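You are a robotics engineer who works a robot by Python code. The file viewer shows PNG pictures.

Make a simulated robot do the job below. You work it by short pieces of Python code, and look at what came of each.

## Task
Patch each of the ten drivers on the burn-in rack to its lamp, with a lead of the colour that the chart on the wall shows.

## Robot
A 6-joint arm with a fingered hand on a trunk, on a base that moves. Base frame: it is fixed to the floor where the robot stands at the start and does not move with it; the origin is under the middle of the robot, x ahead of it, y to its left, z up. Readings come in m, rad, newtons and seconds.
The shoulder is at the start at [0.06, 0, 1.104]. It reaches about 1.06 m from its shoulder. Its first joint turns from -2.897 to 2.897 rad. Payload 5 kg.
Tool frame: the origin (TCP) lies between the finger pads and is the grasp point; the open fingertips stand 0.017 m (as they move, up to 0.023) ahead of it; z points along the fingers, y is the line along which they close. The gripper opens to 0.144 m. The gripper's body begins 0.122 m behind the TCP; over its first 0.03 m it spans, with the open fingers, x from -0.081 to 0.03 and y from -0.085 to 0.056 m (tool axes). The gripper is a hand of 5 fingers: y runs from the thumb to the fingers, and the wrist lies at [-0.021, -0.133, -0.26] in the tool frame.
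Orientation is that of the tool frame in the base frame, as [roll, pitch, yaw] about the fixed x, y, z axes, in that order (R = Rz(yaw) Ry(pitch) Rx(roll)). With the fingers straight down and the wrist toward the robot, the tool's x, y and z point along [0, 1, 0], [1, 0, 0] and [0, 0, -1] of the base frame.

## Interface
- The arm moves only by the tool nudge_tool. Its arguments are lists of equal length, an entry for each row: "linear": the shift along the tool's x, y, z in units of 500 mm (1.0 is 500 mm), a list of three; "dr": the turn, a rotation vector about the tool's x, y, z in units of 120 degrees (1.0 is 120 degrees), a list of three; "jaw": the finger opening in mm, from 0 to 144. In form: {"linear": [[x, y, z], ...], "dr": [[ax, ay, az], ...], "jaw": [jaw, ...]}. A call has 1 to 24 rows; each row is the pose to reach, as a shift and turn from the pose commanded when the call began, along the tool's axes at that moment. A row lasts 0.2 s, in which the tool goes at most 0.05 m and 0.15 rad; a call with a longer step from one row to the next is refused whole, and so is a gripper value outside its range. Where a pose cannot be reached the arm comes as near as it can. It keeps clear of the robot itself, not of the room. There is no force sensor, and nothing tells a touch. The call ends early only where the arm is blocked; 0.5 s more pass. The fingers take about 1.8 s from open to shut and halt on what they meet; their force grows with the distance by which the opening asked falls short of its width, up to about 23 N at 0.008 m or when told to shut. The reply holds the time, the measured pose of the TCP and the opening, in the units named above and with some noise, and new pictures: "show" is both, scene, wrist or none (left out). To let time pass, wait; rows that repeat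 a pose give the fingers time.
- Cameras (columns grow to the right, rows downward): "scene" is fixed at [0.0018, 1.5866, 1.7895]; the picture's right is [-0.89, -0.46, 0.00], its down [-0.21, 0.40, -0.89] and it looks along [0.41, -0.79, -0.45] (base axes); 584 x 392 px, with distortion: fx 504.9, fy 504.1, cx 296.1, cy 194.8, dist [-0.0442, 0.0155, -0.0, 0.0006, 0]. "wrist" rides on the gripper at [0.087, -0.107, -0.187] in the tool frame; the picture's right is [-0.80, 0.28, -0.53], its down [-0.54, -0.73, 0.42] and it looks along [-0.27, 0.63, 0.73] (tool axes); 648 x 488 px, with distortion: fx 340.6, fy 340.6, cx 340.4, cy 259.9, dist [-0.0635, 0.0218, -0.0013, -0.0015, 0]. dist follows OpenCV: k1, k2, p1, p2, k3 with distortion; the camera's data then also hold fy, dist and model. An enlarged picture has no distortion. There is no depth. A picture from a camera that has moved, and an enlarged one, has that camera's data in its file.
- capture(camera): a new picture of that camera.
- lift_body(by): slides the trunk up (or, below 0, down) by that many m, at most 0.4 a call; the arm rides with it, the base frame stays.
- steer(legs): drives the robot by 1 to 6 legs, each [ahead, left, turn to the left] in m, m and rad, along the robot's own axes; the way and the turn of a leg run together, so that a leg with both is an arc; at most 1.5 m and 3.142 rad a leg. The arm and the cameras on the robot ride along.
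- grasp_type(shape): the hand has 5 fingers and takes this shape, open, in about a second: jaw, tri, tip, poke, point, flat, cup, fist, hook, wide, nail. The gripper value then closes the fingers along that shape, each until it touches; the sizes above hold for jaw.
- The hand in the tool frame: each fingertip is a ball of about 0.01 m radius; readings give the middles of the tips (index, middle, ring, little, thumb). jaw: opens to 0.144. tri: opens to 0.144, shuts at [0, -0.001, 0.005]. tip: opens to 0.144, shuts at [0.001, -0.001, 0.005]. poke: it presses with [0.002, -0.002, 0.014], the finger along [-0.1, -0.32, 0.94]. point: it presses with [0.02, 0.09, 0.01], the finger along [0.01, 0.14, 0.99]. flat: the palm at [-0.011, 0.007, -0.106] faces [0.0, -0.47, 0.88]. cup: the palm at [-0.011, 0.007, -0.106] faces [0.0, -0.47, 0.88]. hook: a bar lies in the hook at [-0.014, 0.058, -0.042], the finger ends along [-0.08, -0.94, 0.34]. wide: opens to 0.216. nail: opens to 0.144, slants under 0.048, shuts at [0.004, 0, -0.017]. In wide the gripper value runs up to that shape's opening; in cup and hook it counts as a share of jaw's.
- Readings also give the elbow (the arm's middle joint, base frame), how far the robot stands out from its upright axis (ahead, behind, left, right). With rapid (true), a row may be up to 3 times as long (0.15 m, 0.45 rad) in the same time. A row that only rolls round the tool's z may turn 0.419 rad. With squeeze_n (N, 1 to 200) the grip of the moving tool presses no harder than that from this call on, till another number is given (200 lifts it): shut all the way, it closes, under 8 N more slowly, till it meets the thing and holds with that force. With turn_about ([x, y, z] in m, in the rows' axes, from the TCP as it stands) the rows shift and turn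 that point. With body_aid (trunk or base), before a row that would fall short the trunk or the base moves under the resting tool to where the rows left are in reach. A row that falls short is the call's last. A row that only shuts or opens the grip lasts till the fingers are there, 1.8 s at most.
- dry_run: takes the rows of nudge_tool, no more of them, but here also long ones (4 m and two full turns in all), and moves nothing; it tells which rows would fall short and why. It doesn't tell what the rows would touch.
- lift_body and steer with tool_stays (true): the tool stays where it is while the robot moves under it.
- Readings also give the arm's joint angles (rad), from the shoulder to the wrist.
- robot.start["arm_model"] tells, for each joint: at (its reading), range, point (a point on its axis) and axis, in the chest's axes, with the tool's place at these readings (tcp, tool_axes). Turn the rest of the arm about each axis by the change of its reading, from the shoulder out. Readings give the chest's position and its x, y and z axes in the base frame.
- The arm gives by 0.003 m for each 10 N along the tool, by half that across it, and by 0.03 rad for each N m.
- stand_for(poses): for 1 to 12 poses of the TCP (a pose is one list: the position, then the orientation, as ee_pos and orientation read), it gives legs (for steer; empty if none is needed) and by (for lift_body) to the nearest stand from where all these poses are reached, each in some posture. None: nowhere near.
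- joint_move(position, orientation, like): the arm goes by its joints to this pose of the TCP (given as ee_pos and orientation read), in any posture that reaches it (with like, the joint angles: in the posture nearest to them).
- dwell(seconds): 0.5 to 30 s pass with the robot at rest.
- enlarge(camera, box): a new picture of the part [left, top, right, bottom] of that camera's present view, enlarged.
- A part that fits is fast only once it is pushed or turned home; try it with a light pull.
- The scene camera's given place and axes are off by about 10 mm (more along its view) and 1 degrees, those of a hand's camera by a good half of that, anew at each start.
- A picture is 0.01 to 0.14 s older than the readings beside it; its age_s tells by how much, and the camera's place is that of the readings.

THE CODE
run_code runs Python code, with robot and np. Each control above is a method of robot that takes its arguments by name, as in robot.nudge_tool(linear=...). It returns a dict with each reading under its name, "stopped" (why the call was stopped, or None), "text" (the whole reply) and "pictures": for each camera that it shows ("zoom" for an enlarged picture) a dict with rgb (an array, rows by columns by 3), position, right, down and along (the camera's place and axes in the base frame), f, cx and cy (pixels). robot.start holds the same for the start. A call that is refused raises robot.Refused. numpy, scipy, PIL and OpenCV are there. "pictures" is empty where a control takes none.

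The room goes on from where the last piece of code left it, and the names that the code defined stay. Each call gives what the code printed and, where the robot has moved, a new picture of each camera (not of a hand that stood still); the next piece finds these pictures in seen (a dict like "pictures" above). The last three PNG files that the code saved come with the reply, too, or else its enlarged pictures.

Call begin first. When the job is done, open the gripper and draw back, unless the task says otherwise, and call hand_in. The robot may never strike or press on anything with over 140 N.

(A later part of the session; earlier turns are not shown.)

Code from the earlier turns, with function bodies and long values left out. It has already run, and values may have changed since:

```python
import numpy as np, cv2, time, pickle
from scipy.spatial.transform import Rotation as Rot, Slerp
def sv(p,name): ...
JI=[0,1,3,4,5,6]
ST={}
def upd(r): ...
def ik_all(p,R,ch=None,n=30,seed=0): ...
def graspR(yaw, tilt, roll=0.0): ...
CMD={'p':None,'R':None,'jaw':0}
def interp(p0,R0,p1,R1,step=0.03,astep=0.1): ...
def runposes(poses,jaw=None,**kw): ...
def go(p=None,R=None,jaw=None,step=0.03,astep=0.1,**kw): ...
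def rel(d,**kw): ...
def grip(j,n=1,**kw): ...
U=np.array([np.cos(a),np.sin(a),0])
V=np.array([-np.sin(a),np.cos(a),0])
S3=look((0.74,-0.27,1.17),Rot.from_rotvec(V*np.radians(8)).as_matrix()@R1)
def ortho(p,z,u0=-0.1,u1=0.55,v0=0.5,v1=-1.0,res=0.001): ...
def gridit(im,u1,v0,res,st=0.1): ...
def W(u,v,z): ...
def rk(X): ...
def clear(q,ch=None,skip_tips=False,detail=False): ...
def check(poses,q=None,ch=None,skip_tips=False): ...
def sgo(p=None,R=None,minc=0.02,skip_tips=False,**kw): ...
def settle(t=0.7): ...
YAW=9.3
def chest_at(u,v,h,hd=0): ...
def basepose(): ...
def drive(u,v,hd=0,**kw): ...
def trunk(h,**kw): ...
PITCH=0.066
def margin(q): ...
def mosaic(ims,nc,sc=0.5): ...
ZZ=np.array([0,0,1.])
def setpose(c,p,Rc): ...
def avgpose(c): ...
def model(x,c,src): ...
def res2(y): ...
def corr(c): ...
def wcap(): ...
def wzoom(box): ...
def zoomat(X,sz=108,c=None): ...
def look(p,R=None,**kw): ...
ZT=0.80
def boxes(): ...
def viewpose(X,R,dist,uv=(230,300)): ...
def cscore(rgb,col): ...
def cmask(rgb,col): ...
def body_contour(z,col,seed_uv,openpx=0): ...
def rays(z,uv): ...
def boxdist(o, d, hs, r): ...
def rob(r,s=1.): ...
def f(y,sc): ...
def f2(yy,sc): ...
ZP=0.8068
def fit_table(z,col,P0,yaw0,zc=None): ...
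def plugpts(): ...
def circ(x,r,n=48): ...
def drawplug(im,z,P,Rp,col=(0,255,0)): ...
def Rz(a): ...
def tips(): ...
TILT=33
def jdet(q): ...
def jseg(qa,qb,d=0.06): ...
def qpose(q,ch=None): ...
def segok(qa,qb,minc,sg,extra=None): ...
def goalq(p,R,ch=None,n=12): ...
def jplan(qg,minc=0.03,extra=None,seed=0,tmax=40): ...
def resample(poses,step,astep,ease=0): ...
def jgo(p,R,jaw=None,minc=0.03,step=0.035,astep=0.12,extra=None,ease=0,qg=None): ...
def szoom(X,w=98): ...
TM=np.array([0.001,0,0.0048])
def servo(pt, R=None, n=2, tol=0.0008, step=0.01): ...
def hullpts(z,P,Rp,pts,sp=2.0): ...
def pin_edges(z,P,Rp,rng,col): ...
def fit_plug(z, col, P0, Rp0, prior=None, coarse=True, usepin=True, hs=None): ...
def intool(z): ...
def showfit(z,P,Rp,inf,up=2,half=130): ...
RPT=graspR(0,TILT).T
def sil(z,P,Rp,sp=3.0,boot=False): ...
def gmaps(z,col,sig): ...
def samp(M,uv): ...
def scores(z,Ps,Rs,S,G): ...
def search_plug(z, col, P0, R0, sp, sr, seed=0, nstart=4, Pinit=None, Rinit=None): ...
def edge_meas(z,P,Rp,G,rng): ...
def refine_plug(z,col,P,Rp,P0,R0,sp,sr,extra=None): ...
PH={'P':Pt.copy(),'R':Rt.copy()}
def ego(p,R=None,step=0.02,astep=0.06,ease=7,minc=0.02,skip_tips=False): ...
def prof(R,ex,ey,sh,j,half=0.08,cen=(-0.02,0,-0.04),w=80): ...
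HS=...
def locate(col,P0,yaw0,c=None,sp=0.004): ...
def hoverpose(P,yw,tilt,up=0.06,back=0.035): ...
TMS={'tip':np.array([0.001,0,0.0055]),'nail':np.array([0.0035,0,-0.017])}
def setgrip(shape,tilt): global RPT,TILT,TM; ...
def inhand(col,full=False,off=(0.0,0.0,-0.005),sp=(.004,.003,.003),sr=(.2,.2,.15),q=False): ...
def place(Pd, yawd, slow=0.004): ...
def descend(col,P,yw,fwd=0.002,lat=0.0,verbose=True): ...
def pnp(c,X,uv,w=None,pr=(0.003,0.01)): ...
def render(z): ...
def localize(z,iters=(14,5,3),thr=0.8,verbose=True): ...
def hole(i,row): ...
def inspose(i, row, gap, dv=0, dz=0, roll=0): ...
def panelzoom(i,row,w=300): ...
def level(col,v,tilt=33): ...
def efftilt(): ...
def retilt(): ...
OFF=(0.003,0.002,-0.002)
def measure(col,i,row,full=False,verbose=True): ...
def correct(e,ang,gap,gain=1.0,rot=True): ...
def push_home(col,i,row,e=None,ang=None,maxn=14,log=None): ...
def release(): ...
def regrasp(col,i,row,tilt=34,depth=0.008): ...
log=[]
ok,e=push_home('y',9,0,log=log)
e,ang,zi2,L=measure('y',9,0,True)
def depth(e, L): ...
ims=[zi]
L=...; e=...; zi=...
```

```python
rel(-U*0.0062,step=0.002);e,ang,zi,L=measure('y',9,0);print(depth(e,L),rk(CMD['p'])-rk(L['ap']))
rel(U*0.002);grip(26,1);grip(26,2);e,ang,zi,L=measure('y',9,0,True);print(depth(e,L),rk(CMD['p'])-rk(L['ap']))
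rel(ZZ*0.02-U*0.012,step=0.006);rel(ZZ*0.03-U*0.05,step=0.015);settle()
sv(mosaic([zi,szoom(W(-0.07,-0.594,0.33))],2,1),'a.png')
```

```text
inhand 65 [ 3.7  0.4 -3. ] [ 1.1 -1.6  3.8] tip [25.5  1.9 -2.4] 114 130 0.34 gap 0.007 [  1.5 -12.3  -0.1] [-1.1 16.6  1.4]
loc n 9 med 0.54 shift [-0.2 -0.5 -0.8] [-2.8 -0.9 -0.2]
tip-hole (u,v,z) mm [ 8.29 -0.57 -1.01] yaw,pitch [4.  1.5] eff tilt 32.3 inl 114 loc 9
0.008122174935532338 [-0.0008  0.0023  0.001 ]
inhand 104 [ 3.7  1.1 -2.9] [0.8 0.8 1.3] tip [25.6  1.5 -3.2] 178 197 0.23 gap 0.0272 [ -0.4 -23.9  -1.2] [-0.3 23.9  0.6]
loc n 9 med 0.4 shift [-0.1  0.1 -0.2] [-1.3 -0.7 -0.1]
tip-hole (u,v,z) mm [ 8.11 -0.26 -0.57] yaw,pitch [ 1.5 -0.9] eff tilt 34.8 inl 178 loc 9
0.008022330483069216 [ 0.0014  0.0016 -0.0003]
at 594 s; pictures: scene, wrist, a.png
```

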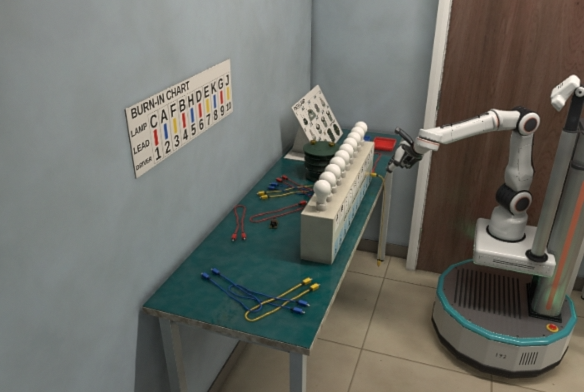

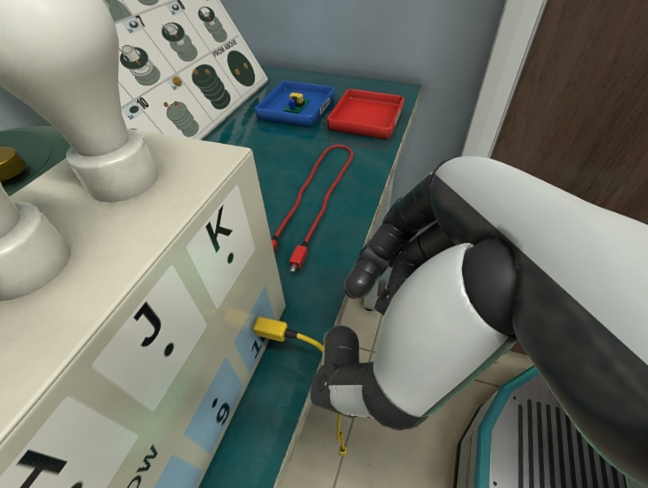

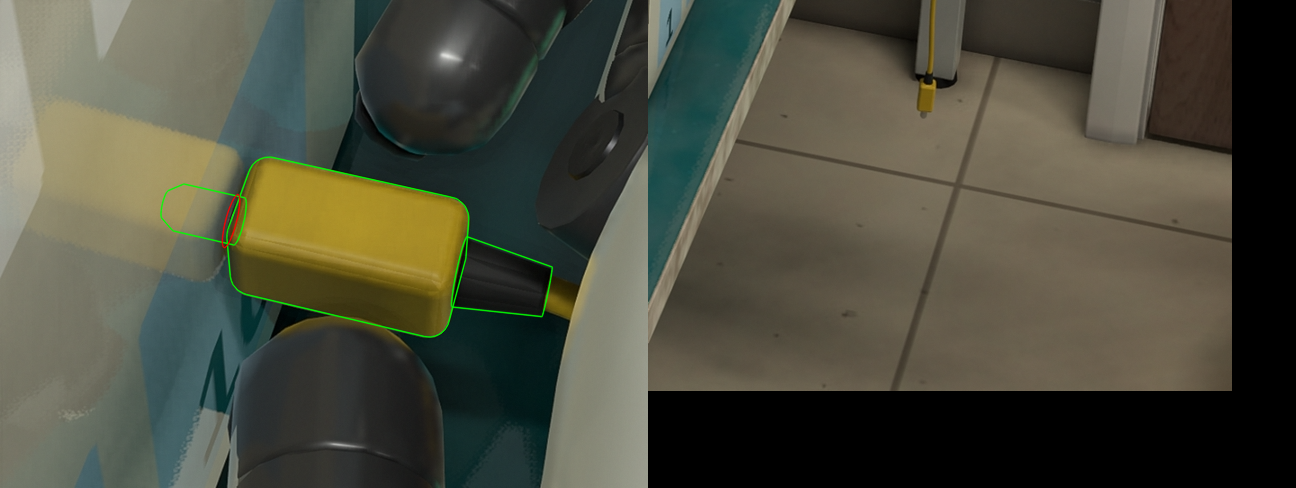

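```python
c=wcap();sv(gridit(ortho(c,ZP,u0=-0.1,u1=0.25,v0=-0.55,v1=-1.15),0.25,-0.55,0.001),'a.png')
sv(gridit(ortho(corr(S3),ZP,v0=0.1,v1=-0.8),0.55,0.1,0.001),'b.png')
PL=dict(B1a=(0.369,0.251,-26),B1b=(0.35,0.218,-26),B2a=(0.03,0.275,175),Y1a=(0.048,0.17,-120),R1a=(0.379,0.004,100),R1b=(0.348,-0.012,120),R2a=(0.217,-0.325,-138),Y3a=(0.386,-0.323,30),B3a=(0.386,-0.41,0),R3a=(0.376,-0.493,-25),R4=(0.0,-0.70,80))
def stands(u,v,yw,tilts=(0,12,24),us=(-0.36,-0.46),dvs=(-0.3,-0.15,0,0.15,0.3),hs=(1.17,),top=4,n=6):
    out=[]
    for t in tilts:
      R=graspR(YAW+yw,t);p=W(u,v,0.811)-R@TMS['nail']
      for bu in us:
        for dv in dvs:
          for h in hs:
            bv=float(np.clip(v+dv,-0.8,0.28));ch=chest_at(bu,bv,h)
            for q in ik_all(p,R,ch,n=n):
                cl=clearx(q,ch);out.append((round(min(float(margin(q)),0.5)+min(cl[0],0.04)*10+min(abs(jdet(q)),1.0)*0.3,2),t,bu,round(bv,2),h,q[JI].round(1).tolist(),cl))
    out.sort(key=lambda a:-a[0]);return out[:top]
_boxes=boxes
def clearx(q,ch=None):
    global boxes
    b=_boxes();b['table']=([-0.052,-1.4,ZT-0.07],[0.5,0.45,ZT-0.045]);boxes=lambda:b
    try: return clear(q,ch,True)
    finally: boxes=_boxes
t0=time.time()
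for n,a in PL.items():
    print(n,a)
    for o in stands(*a): print('   ',o)
print(time.time()-t0)
```

```text
B1a (0.369, 0.251, -26)
    (1.2, 24, -0.36, 0.1, 1.17, [-0.5, 1.3, 1.0, -1.2, 1.6, 2.5], (0.0468, 'wall', 15))
    (np.float64(1.19), 24, -0.46, 0.28, 1.17, [-0.2, 1.4, 0.7, -1.2, 1.6, 2.2], (0.0468, 'wall', 15))
    (np.float64(1.19), 24, -0.46, 0.28, 1.17, [-0.2, 1.4, 0.7, -1.2, 1.6, 2.2], (0.0468, 'wall', 15))
    (np.float64(1.15), 24, -0.46, 0.25, 1.17, [-0.2, 1.4, 0.6, -1.2, 1.6, 2.2], (0.0468, 'wall', 15))
B1b (0.35, 0.218, -26)
    (1.2, 24, -0.46, 0.22, 1.17, [-0.2, 1.3, 0.8, -1.2, 1.5, 2.3], (0.051, 'table', 0))
    (1.2, 24, -0.46, 0.28, 1.17, [-0.2, 1.3, 0.9, -1.2, 1.4, 2.3], (0.051, 'table', 0))
    (1.2, 24, -0.46, 0.28, 1.17, [-0.2, 1.3, 0.9, -1.2, 1.4, 2.3], (0.051, 'table', 0))
    (1.17, 24, -0.36, 0.07, 1.17, [-0.5, 1.2, 1.1, -1.2, 1.6, 2.5], (0.051, 'table', 0))
B2a (0.03, 0.275, 175)
    (1.2, 0, -0.46, 0.28, 1.17, [0.3, 0.7, 2.0, -2.0, -1.0, 0.8], (0.0454, 'bulbs', 17))
    (1.2, 0, -0.46, 0.28, 1.17, [0.3, 0.7, 2.0, -2.0, -1.0, 0.8], (0.0454, 'bulbs', 17))
    (1.2, 0, -0.46, 0.28, 1.17, [0.3, 0.7, 2.0, -2.0, -1.0, 0.8], (0.0454, 'bulbs', 17))
    (1.2, 12, -0.46, -0.02, 1.17, [-0.3, 0.8, 1.8, -1.8, -0.9, 1.3], (0.041, 'bulbs', 17))
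Y1a (0.048, 0.17, -120)
    (1.08, 24, -0.36, -0.13, 1.17, [-0.6, 1.1, 1.4, -0.1, 1.7, -2.6], (0.0421, 'rack', 15))
    (0.96, 24, -0.46, -0.13, 1.17, [-0.5, 1.3, 0.9, -0.3, 2.0, -2.7], (0.0421, 'rack', 15))
    (0.95, 24, -0.36, 0.02, 1.17, [-0.3, 0.9, 1.7, -0.2, 1.5, -2.7], (0.0421, 'rack', 15))
    (0.85, 24, -0.46, 0.02, 1.17, [-0.3, 1.1, 1.2, -0.4, 1.8, -2.9], (0.0421, 'rack', 15))
R1a (0.379, 0.004, 100)
    (1.2, 12, -0.36, 0.15, 1.17, [0.4, 1.0, 1.4, -1.8, -0.6, 1.8], (0.0395, 'wall', 1))
    (1.2, 12, -0.36, 0.15, 1.17, [0.4, 1.0, 1.4, 1.0, 0.6, -1.7], (0.0395, 'wall', 1))
    (1.2, 12, -0.36, 0.28, 1.17, [0.6, 1.1, 1.1, -2.0, -0.8, 2.0], (0.0395, 'wall', 1))
    (1.19, 12, -0.36, 0.28, 1.17, [0.6, 1.1, 1.1, 0.7, 0.8, -1.6], (0.0394, 'bulbs', 32))
R1b (0.348, -0.012, 120)
    (1.2, 0, -0.36, 0.14, 1.17, [0.4, 0.9, 1.5, -1.8, -0.7, 1.4], (0.0498, 'pcb', 3))
    (1.2, 0, -0.36, 0.14, 1.17, [0.4, 0.9, 1.5, 1.0, 0.7, -2.1], (0.0498, 'pcb', 3))
    (1.2, 0, -0.36, 0.28, 1.17, [0.6, 1.1, 1.2, -2.0, -0.9, 1.6], (0.0402, 'bulbs', 32))
    (1.2, 0, -0.36, 0.28, 1.17, [0.6, 1.1, 1.2, 0.7, 0.9, -2.0], (0.0402, 'bulbs', 32))
R2a (0.217, -0.325, -138)
    (1.14, 24, -0.36, -0.33, 1.17, [0.0, 1.3, 1.0, -2.3, -2.0, 1.6], (0.0339, 'wall', 17))
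    (1.1, 12, -0.36, -0.62, 1.17, [-0.4, 1.3, 0.9, 0.0, 1.7, -2.6], (0.051, 'rack', 1))
    (0.91, 12, -0.36, -0.47, 1.17, [-0.2, 1.1, 1.2, -0.1, 1.7, -2.8], (0.051, 'rack', 1))
    (0.9, 24, -0.36, -0.47, 1.17, [-0.2, 1.3, 0.9, -0.3, 2.0, -2.7], (0.0339, 'wall', 17))
Y3a (0.386, -0.323, 30)
    (1.2, 0, -0.36, -0.62, 1.17, [-0.6, 1.3, 0.8, -1.1, 1.4, 1.6], (0.0425, 'bulbs', 29))
    (1.2, 0, -0.36, -0.47, 1.17, [-0.4, 1.1, 1.3, -1.1, 1.1, 1.7], (0.051, 'table', 0))
    (1.2, 0, -0.36, -0.32, 1.17, [-0.2, 1.0, 1.5, -1.2, 0.9, 1.8], (0.051, 'table', 0))
    (1.2, 0, -0.36, -0.17, 1.17, [0.1, 0.9, 1.5, -1.3, 0.7, 1.7], (0.051, 'table', 0))
B3a (0.386, -0.41, 0)
    (1.16, 12, -0.36, -0.56, 1.17, [-0.4, 1.1, 1.1, -1.1, 1.3, 2.1], (0.0363, 'wall', 15))
    (1.16, 12, -0.36, -0.41, 1.17, [-0.2, 1.0, 1.4, -1.2, 1.1, 2.2], (0.0363, 'wall', 15))
    (1.16, 12, -0.36, -0.26, 1.17, [0.0, 1.0, 1.5, -1.3, 0.9, 2.2], (0.0363, 'wall', 15))
    (1.16, 12, -0.36, -0.26, 1.17, [0.0, 1.0, 1.5, 2.4, -0.9, -0.5], (0.0363, 'wall', 15))
R3a (0.376, -0.493, -25)
    (0.64, 12, -0.36, -0.64, 1.17, [-0.4, 1.3, 0.7, -1.1, 1.8, 2.1], (-0.0162, 'green', 10))
    (0.64, 12, -0.36, -0.49, 1.17, [-0.2, 1.2, 1.1, -1.1, 1.5, 2.2], (-0.0162, 'green', 10))
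    (0.64, 12, -0.36, -0.34, 1.17, [-0.0, 1.1, 1.2, -1.1, 1.3, 2.2], (-0.0162, 'green', 10))
    (0.64, 12, -0.36, -0.19, 1.17, [0.2, 1.2, 1.1, -1.1, 1.2, 2.0], (-0.0162, 'green', 10))
R4 (0.0, -0.7, 80)
    (1.2, 24, -0.46, -0.4, 1.17, [1.0, 0.8, 2.0, -1.5, -0.9, 1.4], (0.0478, 'rack', 0))
    (1.2, 24, -0.46, -0.4, 1.17, [1.0, 0.8, 2.0, 1.2, 0.9, -2.2], (0.0478, 'rack', 0))
    (np.float64(1.14), 24, -0.36, -0.4, 1.17, [1.2, 0.7, 2.1, -1.6, -0.9, 1.3], (0.0478, 'rack', 0))
    (np.float64(1.14), 24, -0.36, -0.4, 1.17, [1.2, 0.7, 2.1, 1.1, 0.9, -2.3], (0.0478, 'rack', 0))
24.430996417999268
at 594 s; pictures: a.png, b.png
```

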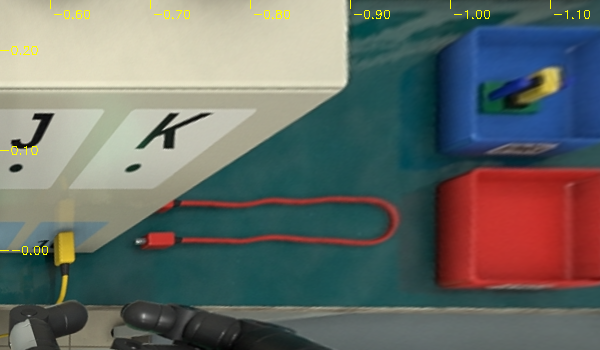

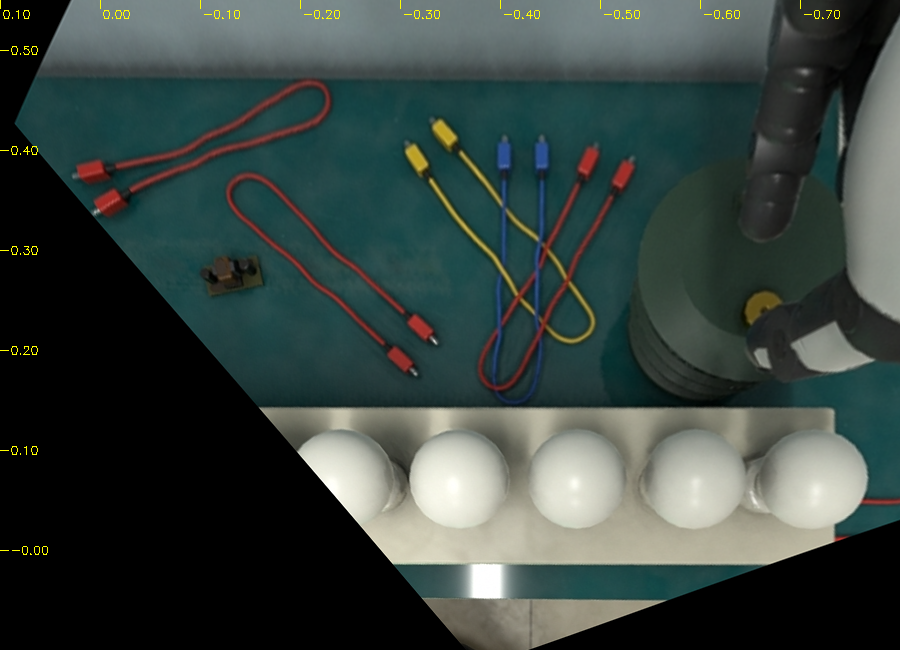

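```python
HSN=HS.copy();HST=HS.copy()
HST[0]=[0,0.017,0.005,0.011];HST[1]=[0.005,0.036,-0.015,0.012];HST[2]=[0.008,0.052,-0.05,0.014];HST[4]=[0,-0.017,0.005,0.011];HST[5]=[0,-0.033,-0.025,0.014];HST[6]=[0,-0.045,-0.07,0.018]
def shape(sh,jaw,tilt):
    global HS
    if ST['shape']!=sh: upd(robot.grasp_type(shape=sh))
    HS=HSN if sh=='nail' else HST;setgrip(sh,tilt);grip(jaw,1);grip(jaw,1)
def hover(col,P,yw,up=None,back=0.025,qg=None,minc=0.025):
    R=graspR(yw,TILT);p=np.array(P)+ZZ*(up or 0.065)-Rz(yw)[:,0]*back-R@TM+R[:,1]*(0.012 if ST['shape']=='tip' else 0)
    s=check(interp(CMD['p'],CMD['R'],p,R,0.02,0.07))
    if s['err']<1e-3 and s['jump']<0.3 and s['clear'][0]>minc: go(p,R)
    else: jgo(p,R,qg=qg,minc=minc)
    settle();return locate(col,P,yw)
def descend2(col,P,yw,fwd=0.001,lat=0.0):
    Rg=graspR(yw,TILT);pin=Rz(yw)[:,0];tipsh=ST['shape']=='tip';h0=0.0125 if tipsh else 0.0105
    G=np.r_[P[:2],0.8005+h0]-Rg@TM-pin*fwd+Rg[:,1]*lat*1.0   # lat>0: hand toward the index side
    sgo(G+[0,0,0.03],Rg,minc=0.002,skip_tips=True);go(G+[0,0,0.013],step=0.008);settle()
    ims=[inhand(col,True,off=(fwd,lat,-0.013-h0+0.0063),sp=(.003,.003,.0015),sr=(.06,.05,.1))]
    d=RPT.T@(PH['P']-TM)-[fwd,lat+0.001,0];Rw=Rg@RPT;assert PH['inl']>70 and np.abs(d[:2]).max()<0.006,'plug not where expected'
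    h=-d[2]-(h0-0.0063);rel(Rw@np.array([d[0],d[1],0]));rel([0,0,-h*0.6],step=0.004);rel([0,0,-h*0.4-0.0025],step=0.003);settle()
    ims.append(inhand(col,True,off=(fwd,lat+0.001,0.0063-h0),sp=(.003,.003,.003),sr=(.06,.05,.1)))
    h=-(RPT.T@(PH['P']-TM))[2]
    if h>(0.0075 if tipsh else 0.0047): rel([0,0,-0.002]);settle();inhand(col,off=(fwd,lat+0.001,0.0063-h0))
    return ims
def slide(col,P,yw,dest,dyaw=0,lat=0.0):
    ims=descend2(col,P,yw,0.0,lat);grip(0,1,squeeze_n=5);grip(0,2);p0=CMD['p'].copy();R0=CMD['R'];c0=p0+R0@TM
    rel([0,0,0.005],step=0.003);R1=Rz(dyaw)@R0;p1=c0+np.r_[(np.array(dest)-P)[:2],0.005]-R1@TM
    ego(p1,R1,step=0.012,ease=2,minc=-0.002,skip_tips=True);rel([0,0,-0.003],step=0.003);grip(24,1,squeeze_n=200);grip(24,1);rel([0,0,0.03],step=0.012);rel([0,0,0.04])
    return ims
def pick(col,P,yw,fwd=0.001):
    ims=descend2(col,P,yw,fwd,0.0);grip(0,1,squeeze_n=5);grip(0,3);rel([0,0,0.015],step=0.005);grip(0,3,squeeze_n=200);settle()
    ims.append(inhand(col,True,off=OFF));return ims
sgo(W(-0.13,-0.58,1.0),graspR(YAW+10,20));trunk(1.15);print(rk(CMD['p']))
print(drive(-0.47,-0.45),ST['q'])
shape('tip',22,24)
P=W(0.045,-0.71,ZP);yw=YAW+90
P,yw,im=hover('r',P,yw);sv(im,'a.png');print(ST['q'])
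```

```text
[-0.1278 -0.5813  1.3736]
(array([-0.4674, -0.4494]), np.float64(0.5110133645285995)) [-0.616 -0.024  0.     1.428 -1.445  2.098  1.283]
locate 126 [ 0.0483 -0.7065  0.8065] [ -0.7  -0.3 100. ] yaw rel 91.7 204 211
[ 0.901  0.663  0.     1.81   0.813  1.007 -1.834]
at 618 s; pictures: scene, wrist, a.png
```

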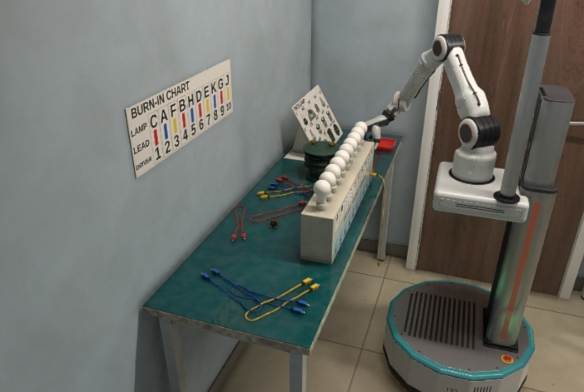

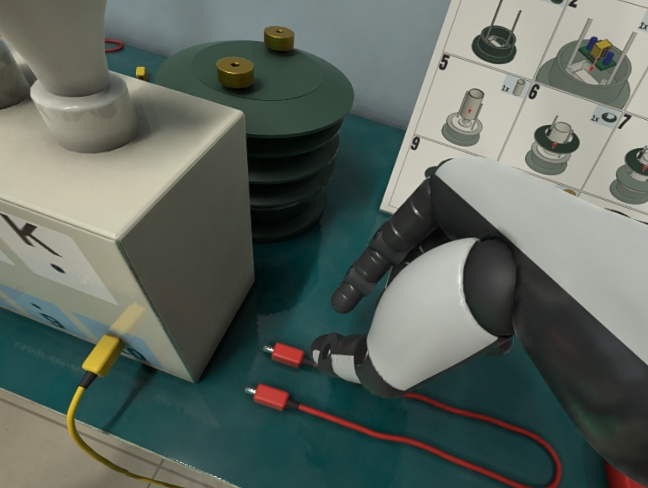

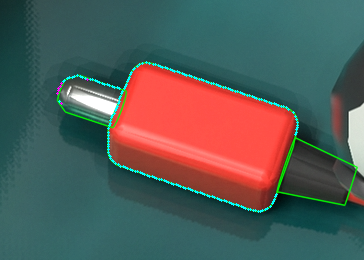

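```python
ims=slide('r',P,yw,W(0.105,-0.715,ZP),-12,lat=0.0015)
shape('nail',24,24)
P=W(0.011,-0.706,ZP);yw=YAW+90
P,yw,im=hover('r',P,yw,up=0.055);sv(mosaic(ims+[im],3,0.7),'a.png')
```

```text
inhand 108 [  0.4   4.  -19.6] [-1.5  0.5 -0.1] tip [ 22.3   4.  -19.7] 169 174 0.14 gap 0.0184 [  0.1 -20.9  -1.2] [-1.7 23.5  0. ]
inhand 131 [ 0.6  1.4 -5.7] [-1.3 -0.2  0.5] tip [22.5  1.6 -5.6] 217 230 0.17 gap 0.023 [  0.1 -20.9  -1.2] [-0.3 22.1  1.8]
locate 139 [ 0.0089 -0.7072  0.8067] [ -0.4   0.2 100.8] yaw rel 92.4 226 247
at 638 s; pictures: scene, wrist, a.png
```

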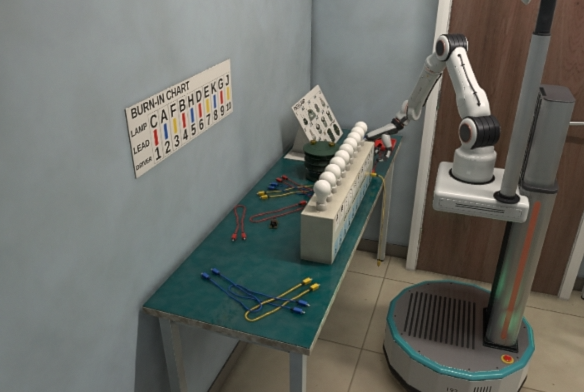

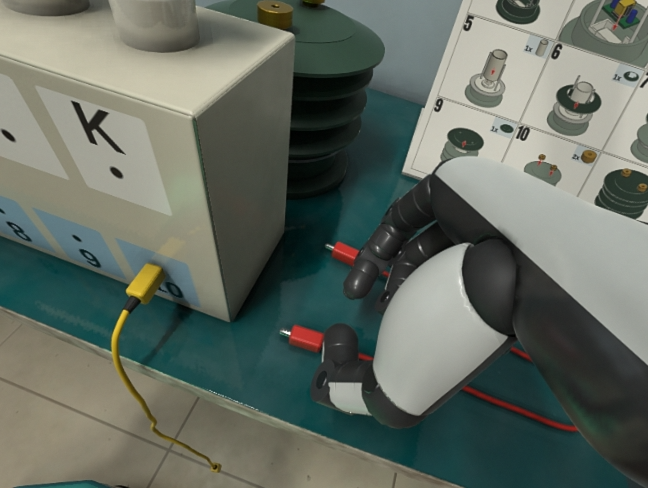

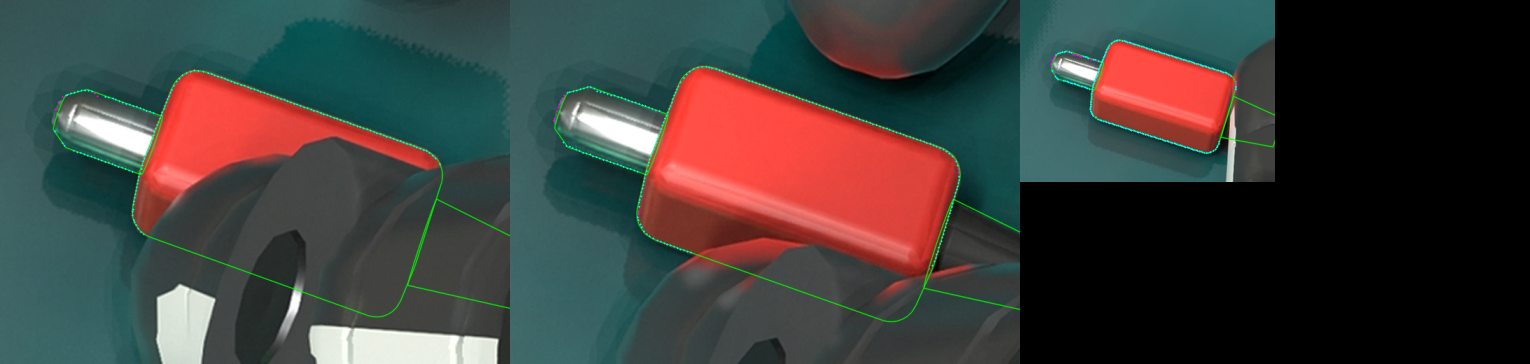

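```python
ims=pick('r',P,yw,0.002)
ego(W(0.04,-0.74,1.0),graspR(YAW+85,30),minc=0.003)
print(check(interp(CMD['p'],CMD['R'],W(0.06,-0.73,1.42),graspR(YAW+60,55))))
ego(W(0.06,-0.73,1.42),graspR(YAW+60,55));settle(1);ims.append(inhand('r',off=OFF))
sv(mosaic(ims,2,0.7),'a.png')
```

```text
inhand 130 [  1.4   1.7 -18.1] [-1.7  0.1  0.3] tip [ 23.3   1.8 -18.1] 214 230 0.17 gap 0.0237 [  1.4 -23.3  -1.1] [-1.  22.8 -0.8]
inhand 148 [ 3.1  1.1 -3.6] [-1.5  0.2  0.3] tip [25.   1.3 -3.7] 249 270 0.18 gap 0.0248 [ -0.7 -22.1  -1. ] [-0.8 23.   1.6]
inhand 99 [ 4.1  2.3 -3.1] [ 2.2 -0.5  4. ] tip [26.   3.8 -2.9] 194 212 0.24 gap 0.0076 [  1.6 -12.1   0.1] [-0.6 15.9  1.7]
{'q': array([ 1.0446,  0.0812,  0.    ,  1.4574,  0.5817,  1.6509, -0.7589]), 'err': 0.0, 'jump': 0.07, 'margin': 0.53, 'clear': (0.0896, 'card', 2)}
inhand 81 [ 4.5  1.2 -4.7] [23.1 -3.7  2.8] tip [26.3  2.  -3.1] 138 179 0.24 gap 0.0075 [  1.6 -12.1   0.1] [-0.6 15.9  1.7]
at 661 s; pictures: scene, wrist, a.png
```

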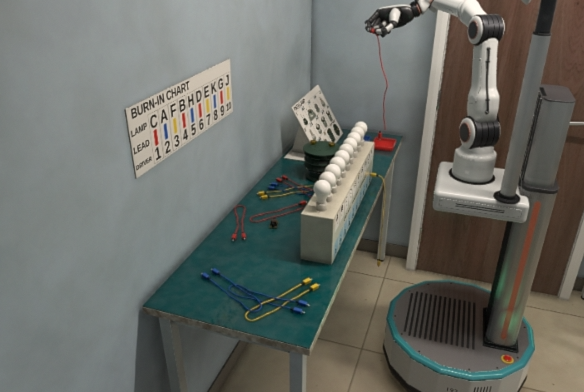

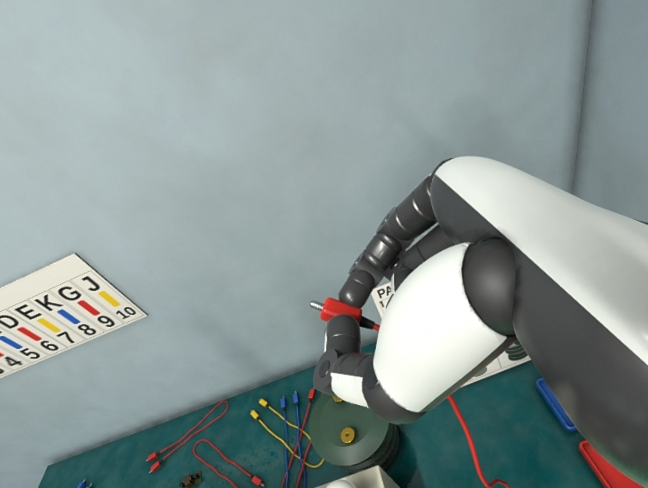

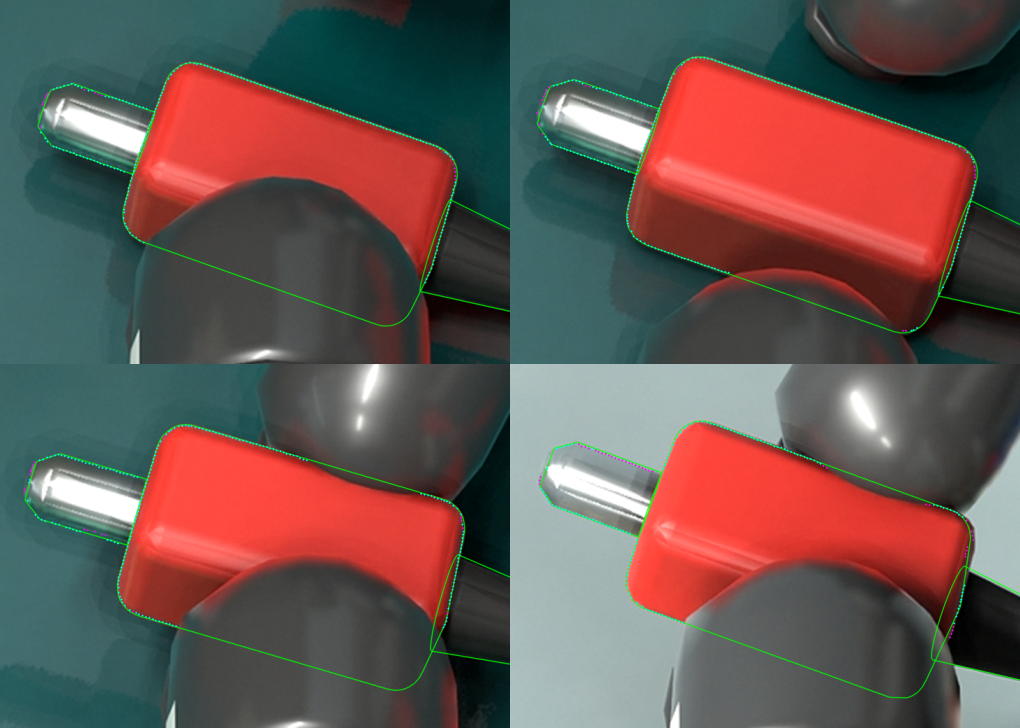

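```python
inhand.__defaults__=(False,(0.003,0.002,-0.002),(.004,.002,.003),(.06,.2,.12),False)
def to_front(col,i,h=0.78):
    v=-PITCH*i;bv=v-0.11
    R=graspR(YAW,40);p=W(-0.14,v,1.22)
    jgo(W(-0.12,basepose()[0][1]+0.11,1.3),R,step=0.02,astep=0.07,ease=6,minc=0.05)
    if abs(basepose()[0][1]-bv)>0.06: drive(-0.67,bv)
    trunk(h);inhand(col);print(rk(CMD['p']),ST['q'])
print(drive(-0.68,-0.47))
to_front('r',8)
```

```text
(array([-0.6773, -0.47  ]), np.float64(-0.29112754865455237))
inhand 112 [ 4.5  3.  -1.8] [ 0.1 -1.9  0.9] tip [26.4  3.3 -1.1] 156 184 0.31 gap 0.0071 [  1.6 -12.1   0.1] [-0.6 15.9  1.7]
[-0.1113 -0.5223  0.9298] [-0.653 -0.152  0.     1.871 -1.45   1.723  2.075]
at 686 s; pictures: scene, wrist, 736_zoom.png
```

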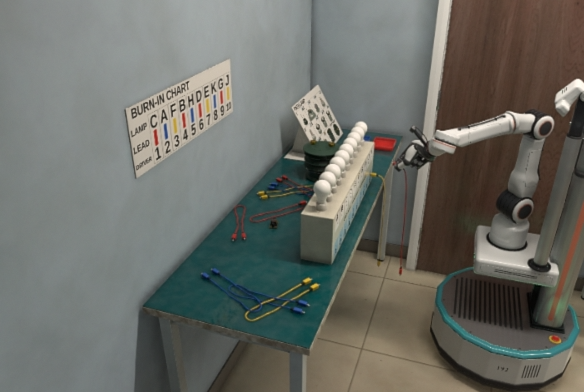

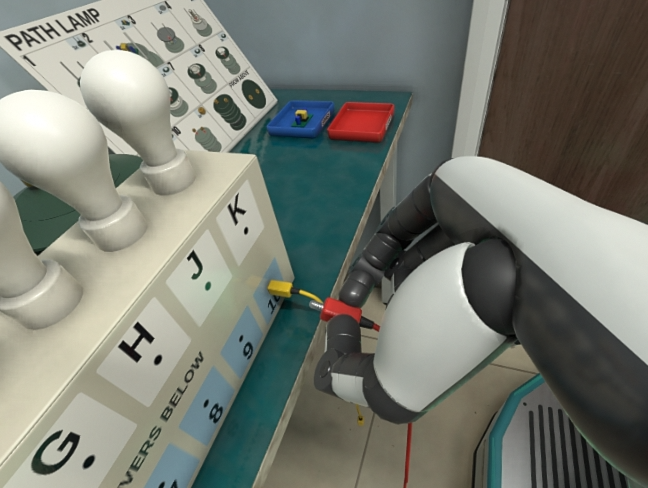

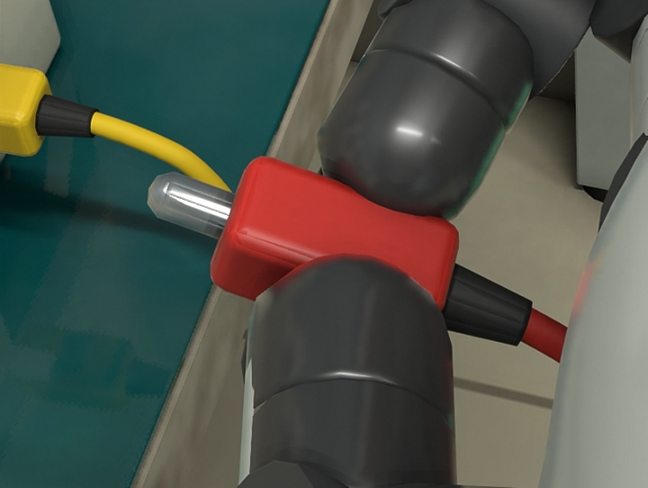

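```python
def relevel(col,v,ht=56):
    retilt();R=graspR(YAW,ht);G=W(-0.029,v,0.8105)-R@TM
    ego(G+ZZ*0.04-U*0.03,R,minc=-0.012,skip_tips=True,ease=3);ego(G+ZZ*0.026,R,minc=-0.012,skip_tips=True,ease=1);servo(G+[0,0,0.026],n=1);rel([0,0,-0.012],step=0.004);rel([0,0,-0.014],step=0.002)
    rel(ZZ*0.025-U*0.008,step=0.005);settle();setgrip('nail',ht-21.);a=inhand(col,True);retilt();print('eff',TILT);return a
def align(col,i,row,log,roll=0):
    p,R=inspose(i,row,0.014,roll=roll);ego(p,R,minc=0.004,ease=2)
    e,ang,zi,L=measure(col,i,row,verbose=False);correct(e,ang-[-1.0,-1.0],0.004)
    for k in range(4):
        e,ang,zi,L=measure(col,i,row,verbose=False);e2=e-BIAS
        if np.hypot(e2[1],e2[2])<0.0009 and np.abs(ang).max()<3.5: break
        correct(e2,ang-[-1.0,-1.0],0.0035,gain=0.9,rot=np.abs(ang).max()>2.5)
    log.append(zi);return e,ang
BIAS=np.array([0,0.0002,0.0004])
def step(col,i,row,du,dv=0,dz=0,log=None):
    rel(U*du+V*dv+ZZ*dz,step=0.002);e,ang,zi,L=measure(col,i,row,verbose=False);PH['L']=L;d=depth(e,L)
    print('    depth %.2f'%(d*1e3),'in hand',(RPT.T@(PH['P']-TM)*1e3).round(1),'cmd-true',((rk(CMD['p'])-rk(L['ap']))*1e3).round(1))
    if log is not None: log.append(zi)
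    return d,e,ang
log=[relevel('r',-0.528+0.045)]
e,ang=align('r',8,0,log);e2=e-BIAS
d,e,ang=step('r',8,0,-e[0]+0.004,-e2[1]*0.7,-e2[2]*0.7,log)
sv(mosaic(log,3,0.7),'a.png')
```

```text
inhand 98 [ 4.8  2.  -3.3] [ 0.9 -8.2  3.8] tip [26.5  3.4 -0.1] 195 208 0.21 gap 0.0064 [  1.6 -12.1   0.4] [ 0.2 16.8  1.5]
eff 26.77808470842334
tip-hole (u,v,z) mm [-14.69  -0.28   1.65] yaw,pitch [-1.  3.] eff tilt 24.0 inl 183 loc 24
tip-hole (u,v,z) mm [-4.55  1.57 -0.95] yaw,pitch [ 0.4 -1.2] eff tilt 24.3 inl 181 loc 14
tip-hole (u,v,z) mm [-4.01  0.05  0.  ] yaw,pitch [ 0.5 -1.1] eff tilt 24.2 inl 182 loc 12
Traceback (most recent call last):
  File "code68", line 21, in <module>
    d,e,ang=step('r',8,0,-e[0]+0.004,-e2[1]*0.7,-e2[2]*0.7,log)
            ~~~~^^^^^^^^^^^^^^^^^^^^^^^^^^^^^^^^^^^^^^^^^^^^^^^
  File "code68", line 15, in step
    rel(U*du+V*dv+ZZ*dz,step=0.002);e,ang,zi,L=measure(col,i,row,verbose=False);PH['L']=L;d=depth(e,L)
                                               ~~~~~~~^^^^^^^^^^^^^^^^^^^^^^^^^
  File "code52", line 3, in measure
    settle(0.8);im=inhand(col,full,off=OFF,q=not verbose);c=wcap();L=localize(c,verbose=verbose)
                                                                     ~~~~~~~~^^^^^^^^^^^^^^^^^^^
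AssertionError: too few features 3
at 722 s; pictures: scene, wrist, 754_zoom.png, 758_zoom.png, 762_zoom.png
```

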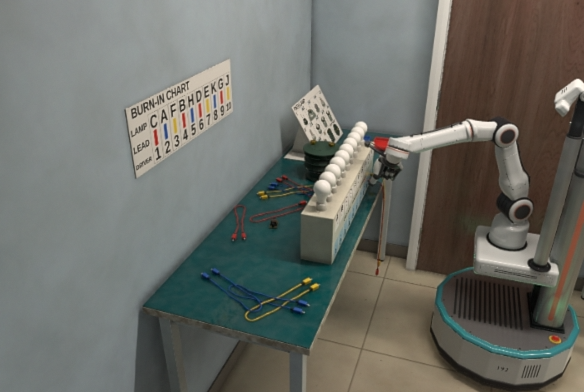

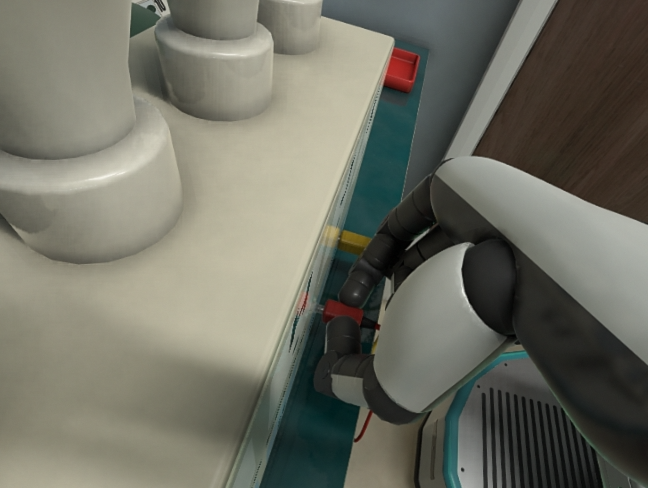

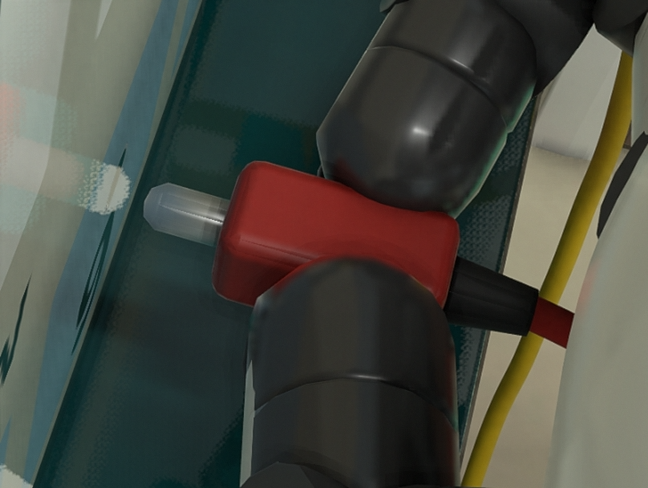

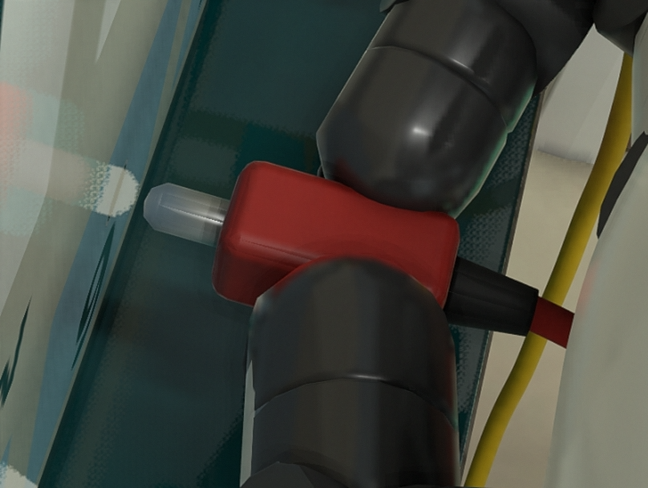

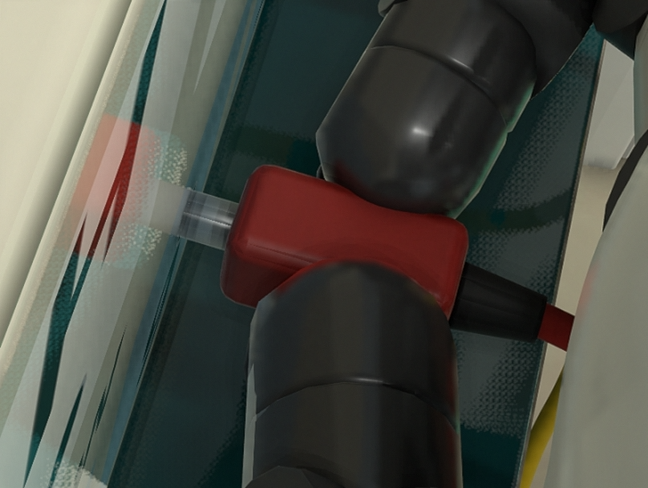

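```python
def pivot(deg):
    c=CMD['p']+CMD['R']@TM;R=CMD['R']@Rot.from_euler('y',-deg,degrees=True).as_matrix()
    if (R[:,2]@U-CMD['R'][:,2]@U)*deg<0: R=CMD['R']@Rot.from_euler('y',deg,degrees=True).as_matrix()
    n=int(np.ceil(abs(deg)/2.5));sl=Slerp([0,1],Rot.from_matrix([CMD['R'],R]));runposes([(c-sl(k/n).as_matrix()@TM,sl(k/n).as_matrix()) for k in range(1,n+1)])
    setgrip(ST['shape'],TILT+deg);PH['R']=RPT.copy();PH['P']=TM+RPT@np.array(OFF)
rel(U*0.002);setgrip('nail',24);pivot(11);log=[]
d,e,ang=step('r',8,0,0,0,0,log)
sv(mosaic(log,3,1),'a.png')
```

```text
tip-hole (u,v,z) mm [ 3.48 -0.3  -0.52] yaw,pitch [1.  0.5] eff tilt 33.1 inl 128 loc 18
    depth 3.42 in hand [ 3.1  1.8 -4.7] cmd-true [ 3.3 -0.3  1.6]
at 725 s; pictures: scene, wrist, a.png
```

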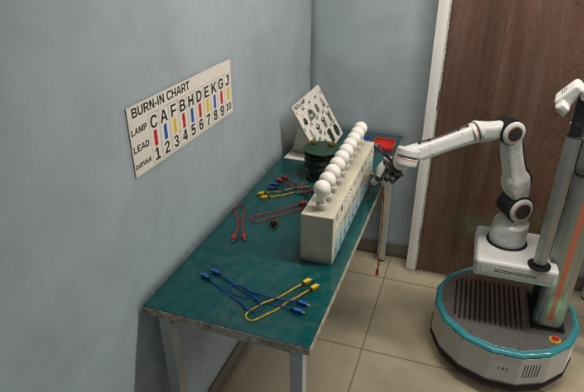

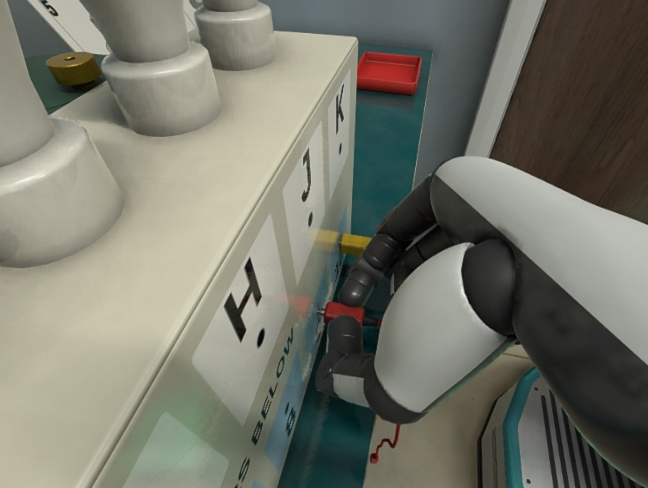

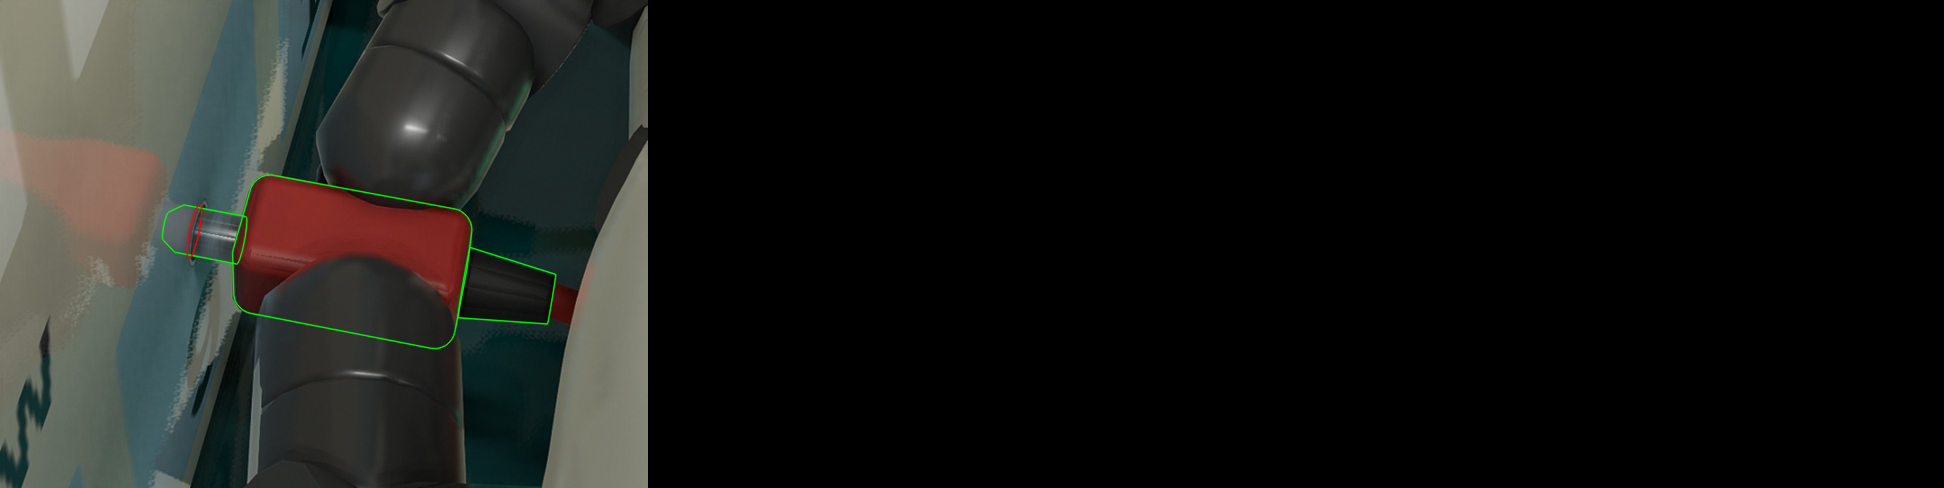

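```python
log=[]
d,e,ang=step('r',8,0,0.0015,0,-0.001,log)
for k in range(8):
    if d>0.0078 or (RPT.T@(PH['P']-TM))[0]<0: break
    d,e,ang=step('r',8,0,0.0015 if d<0.0065 else 0.001,0,0,log)
sv(mosaic(log[-3:],3,0.8),'a.png')
```

```text
tip-hole (u,v,z) mm [ 3.82 -0.21 -0.4 ] yaw,pitch [1.6 1. ] eff tilt 32.7 inl 135 loc 18
    depth 3.77 in hand [ 2.8  1.9 -4.3] cmd-true [ 4.  -0.1  1.1]
tip-hole (u,v,z) mm [3.88 0.2  0.26] yaw,pitch [1.7 2.1] eff tilt 31.7 inl 161 loc 18
    depth 3.91 in hand [ 2.7  2.1 -3.9] cmd-true [ 5.4 -0.3  1.2]
tip-hole (u,v,z) mm [ 4.63 -0.23 -0.47] yaw,pitch [1.1 1.6] eff tilt 32.2 inl 131 loc 18
    depth 4.58 in hand [ 2.6  1.7 -4.3] cmd-true [ 6.  -0.4  1.3]
tip-hole (u,v,z) mm [ 8.2  -0.47 -0.95] yaw,pitch [2.2 0.7] eff tilt 33.0 inl 89 loc 15
    depth 8.09 in hand [ 3.4  1.1 -4.2] cmd-true [ 4.7 -0.4  1.5]
at 731 s; pictures: scene, wrist, a.png
```

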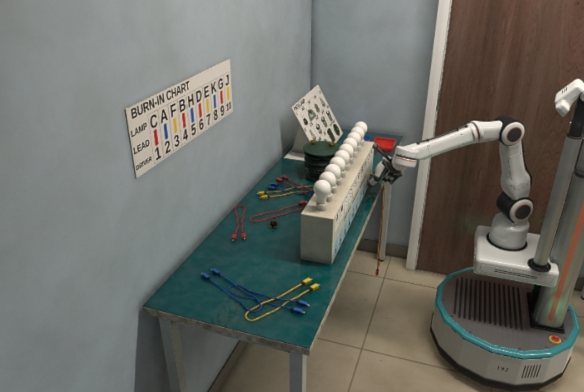

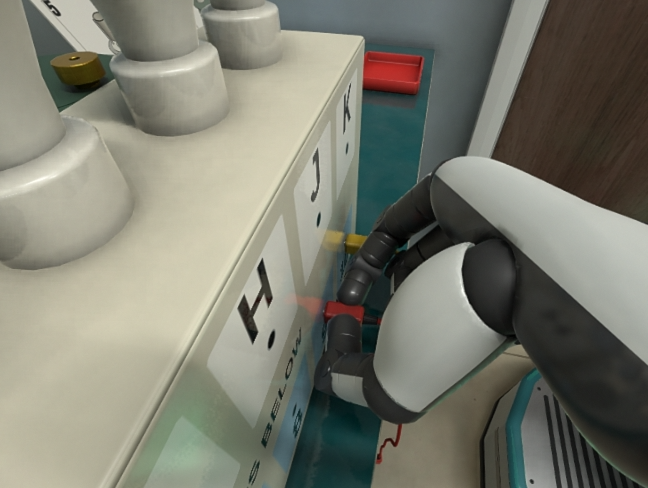

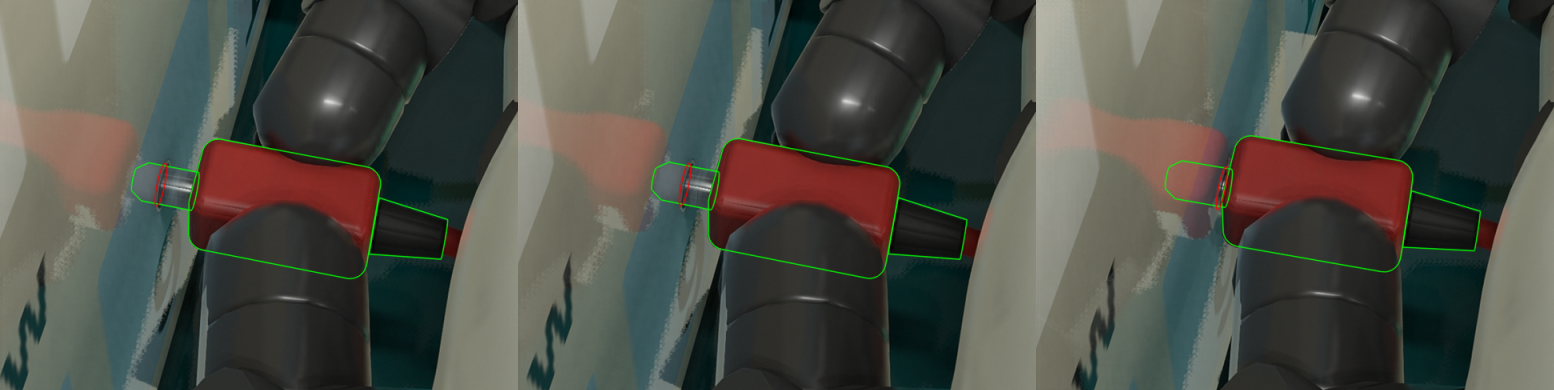

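```python
log=[]
for k in range(3):
    d,e,ang=step('r',8,0,0.0012,0.0003,-0.0003,log)
    if ang[0]>3.5 or d<0.008: break
sv(mosaic(log[-3:],3,0.8),'a.png')
```

```text
tip-hole (u,v,z) mm [ 8.62 -0.9  -1.57] yaw,pitch [1.3 0. ] eff tilt 33.7 inl 96 loc 15
    depth 8.44 in hand [ 3.2  0.8 -4.6] cmd-true [ 5.3 -0.3  1.2]
tip-hole (u,v,z) mm [ 8.75 -0.99 -1.56] yaw,pitch [-0.6 -0.7] eff tilt 34.4 inl 107 loc 16
    depth 8.57 in hand [ 2.8  1.  -5.1] cmd-true [ 5.9 -0.4  0.2]
tip-hole (u,v,z) mm [ 8.76 -1.06 -1.62] yaw,pitch [-0.6 -0.8] eff tilt 34.6 inl 102 loc 16
    depth 8.57 in hand [ 2.8  1.  -5.1] cmd-true [ 7.1 -0.  -0.1]
at 734 s; pictures: scene, wrist, a.png
```

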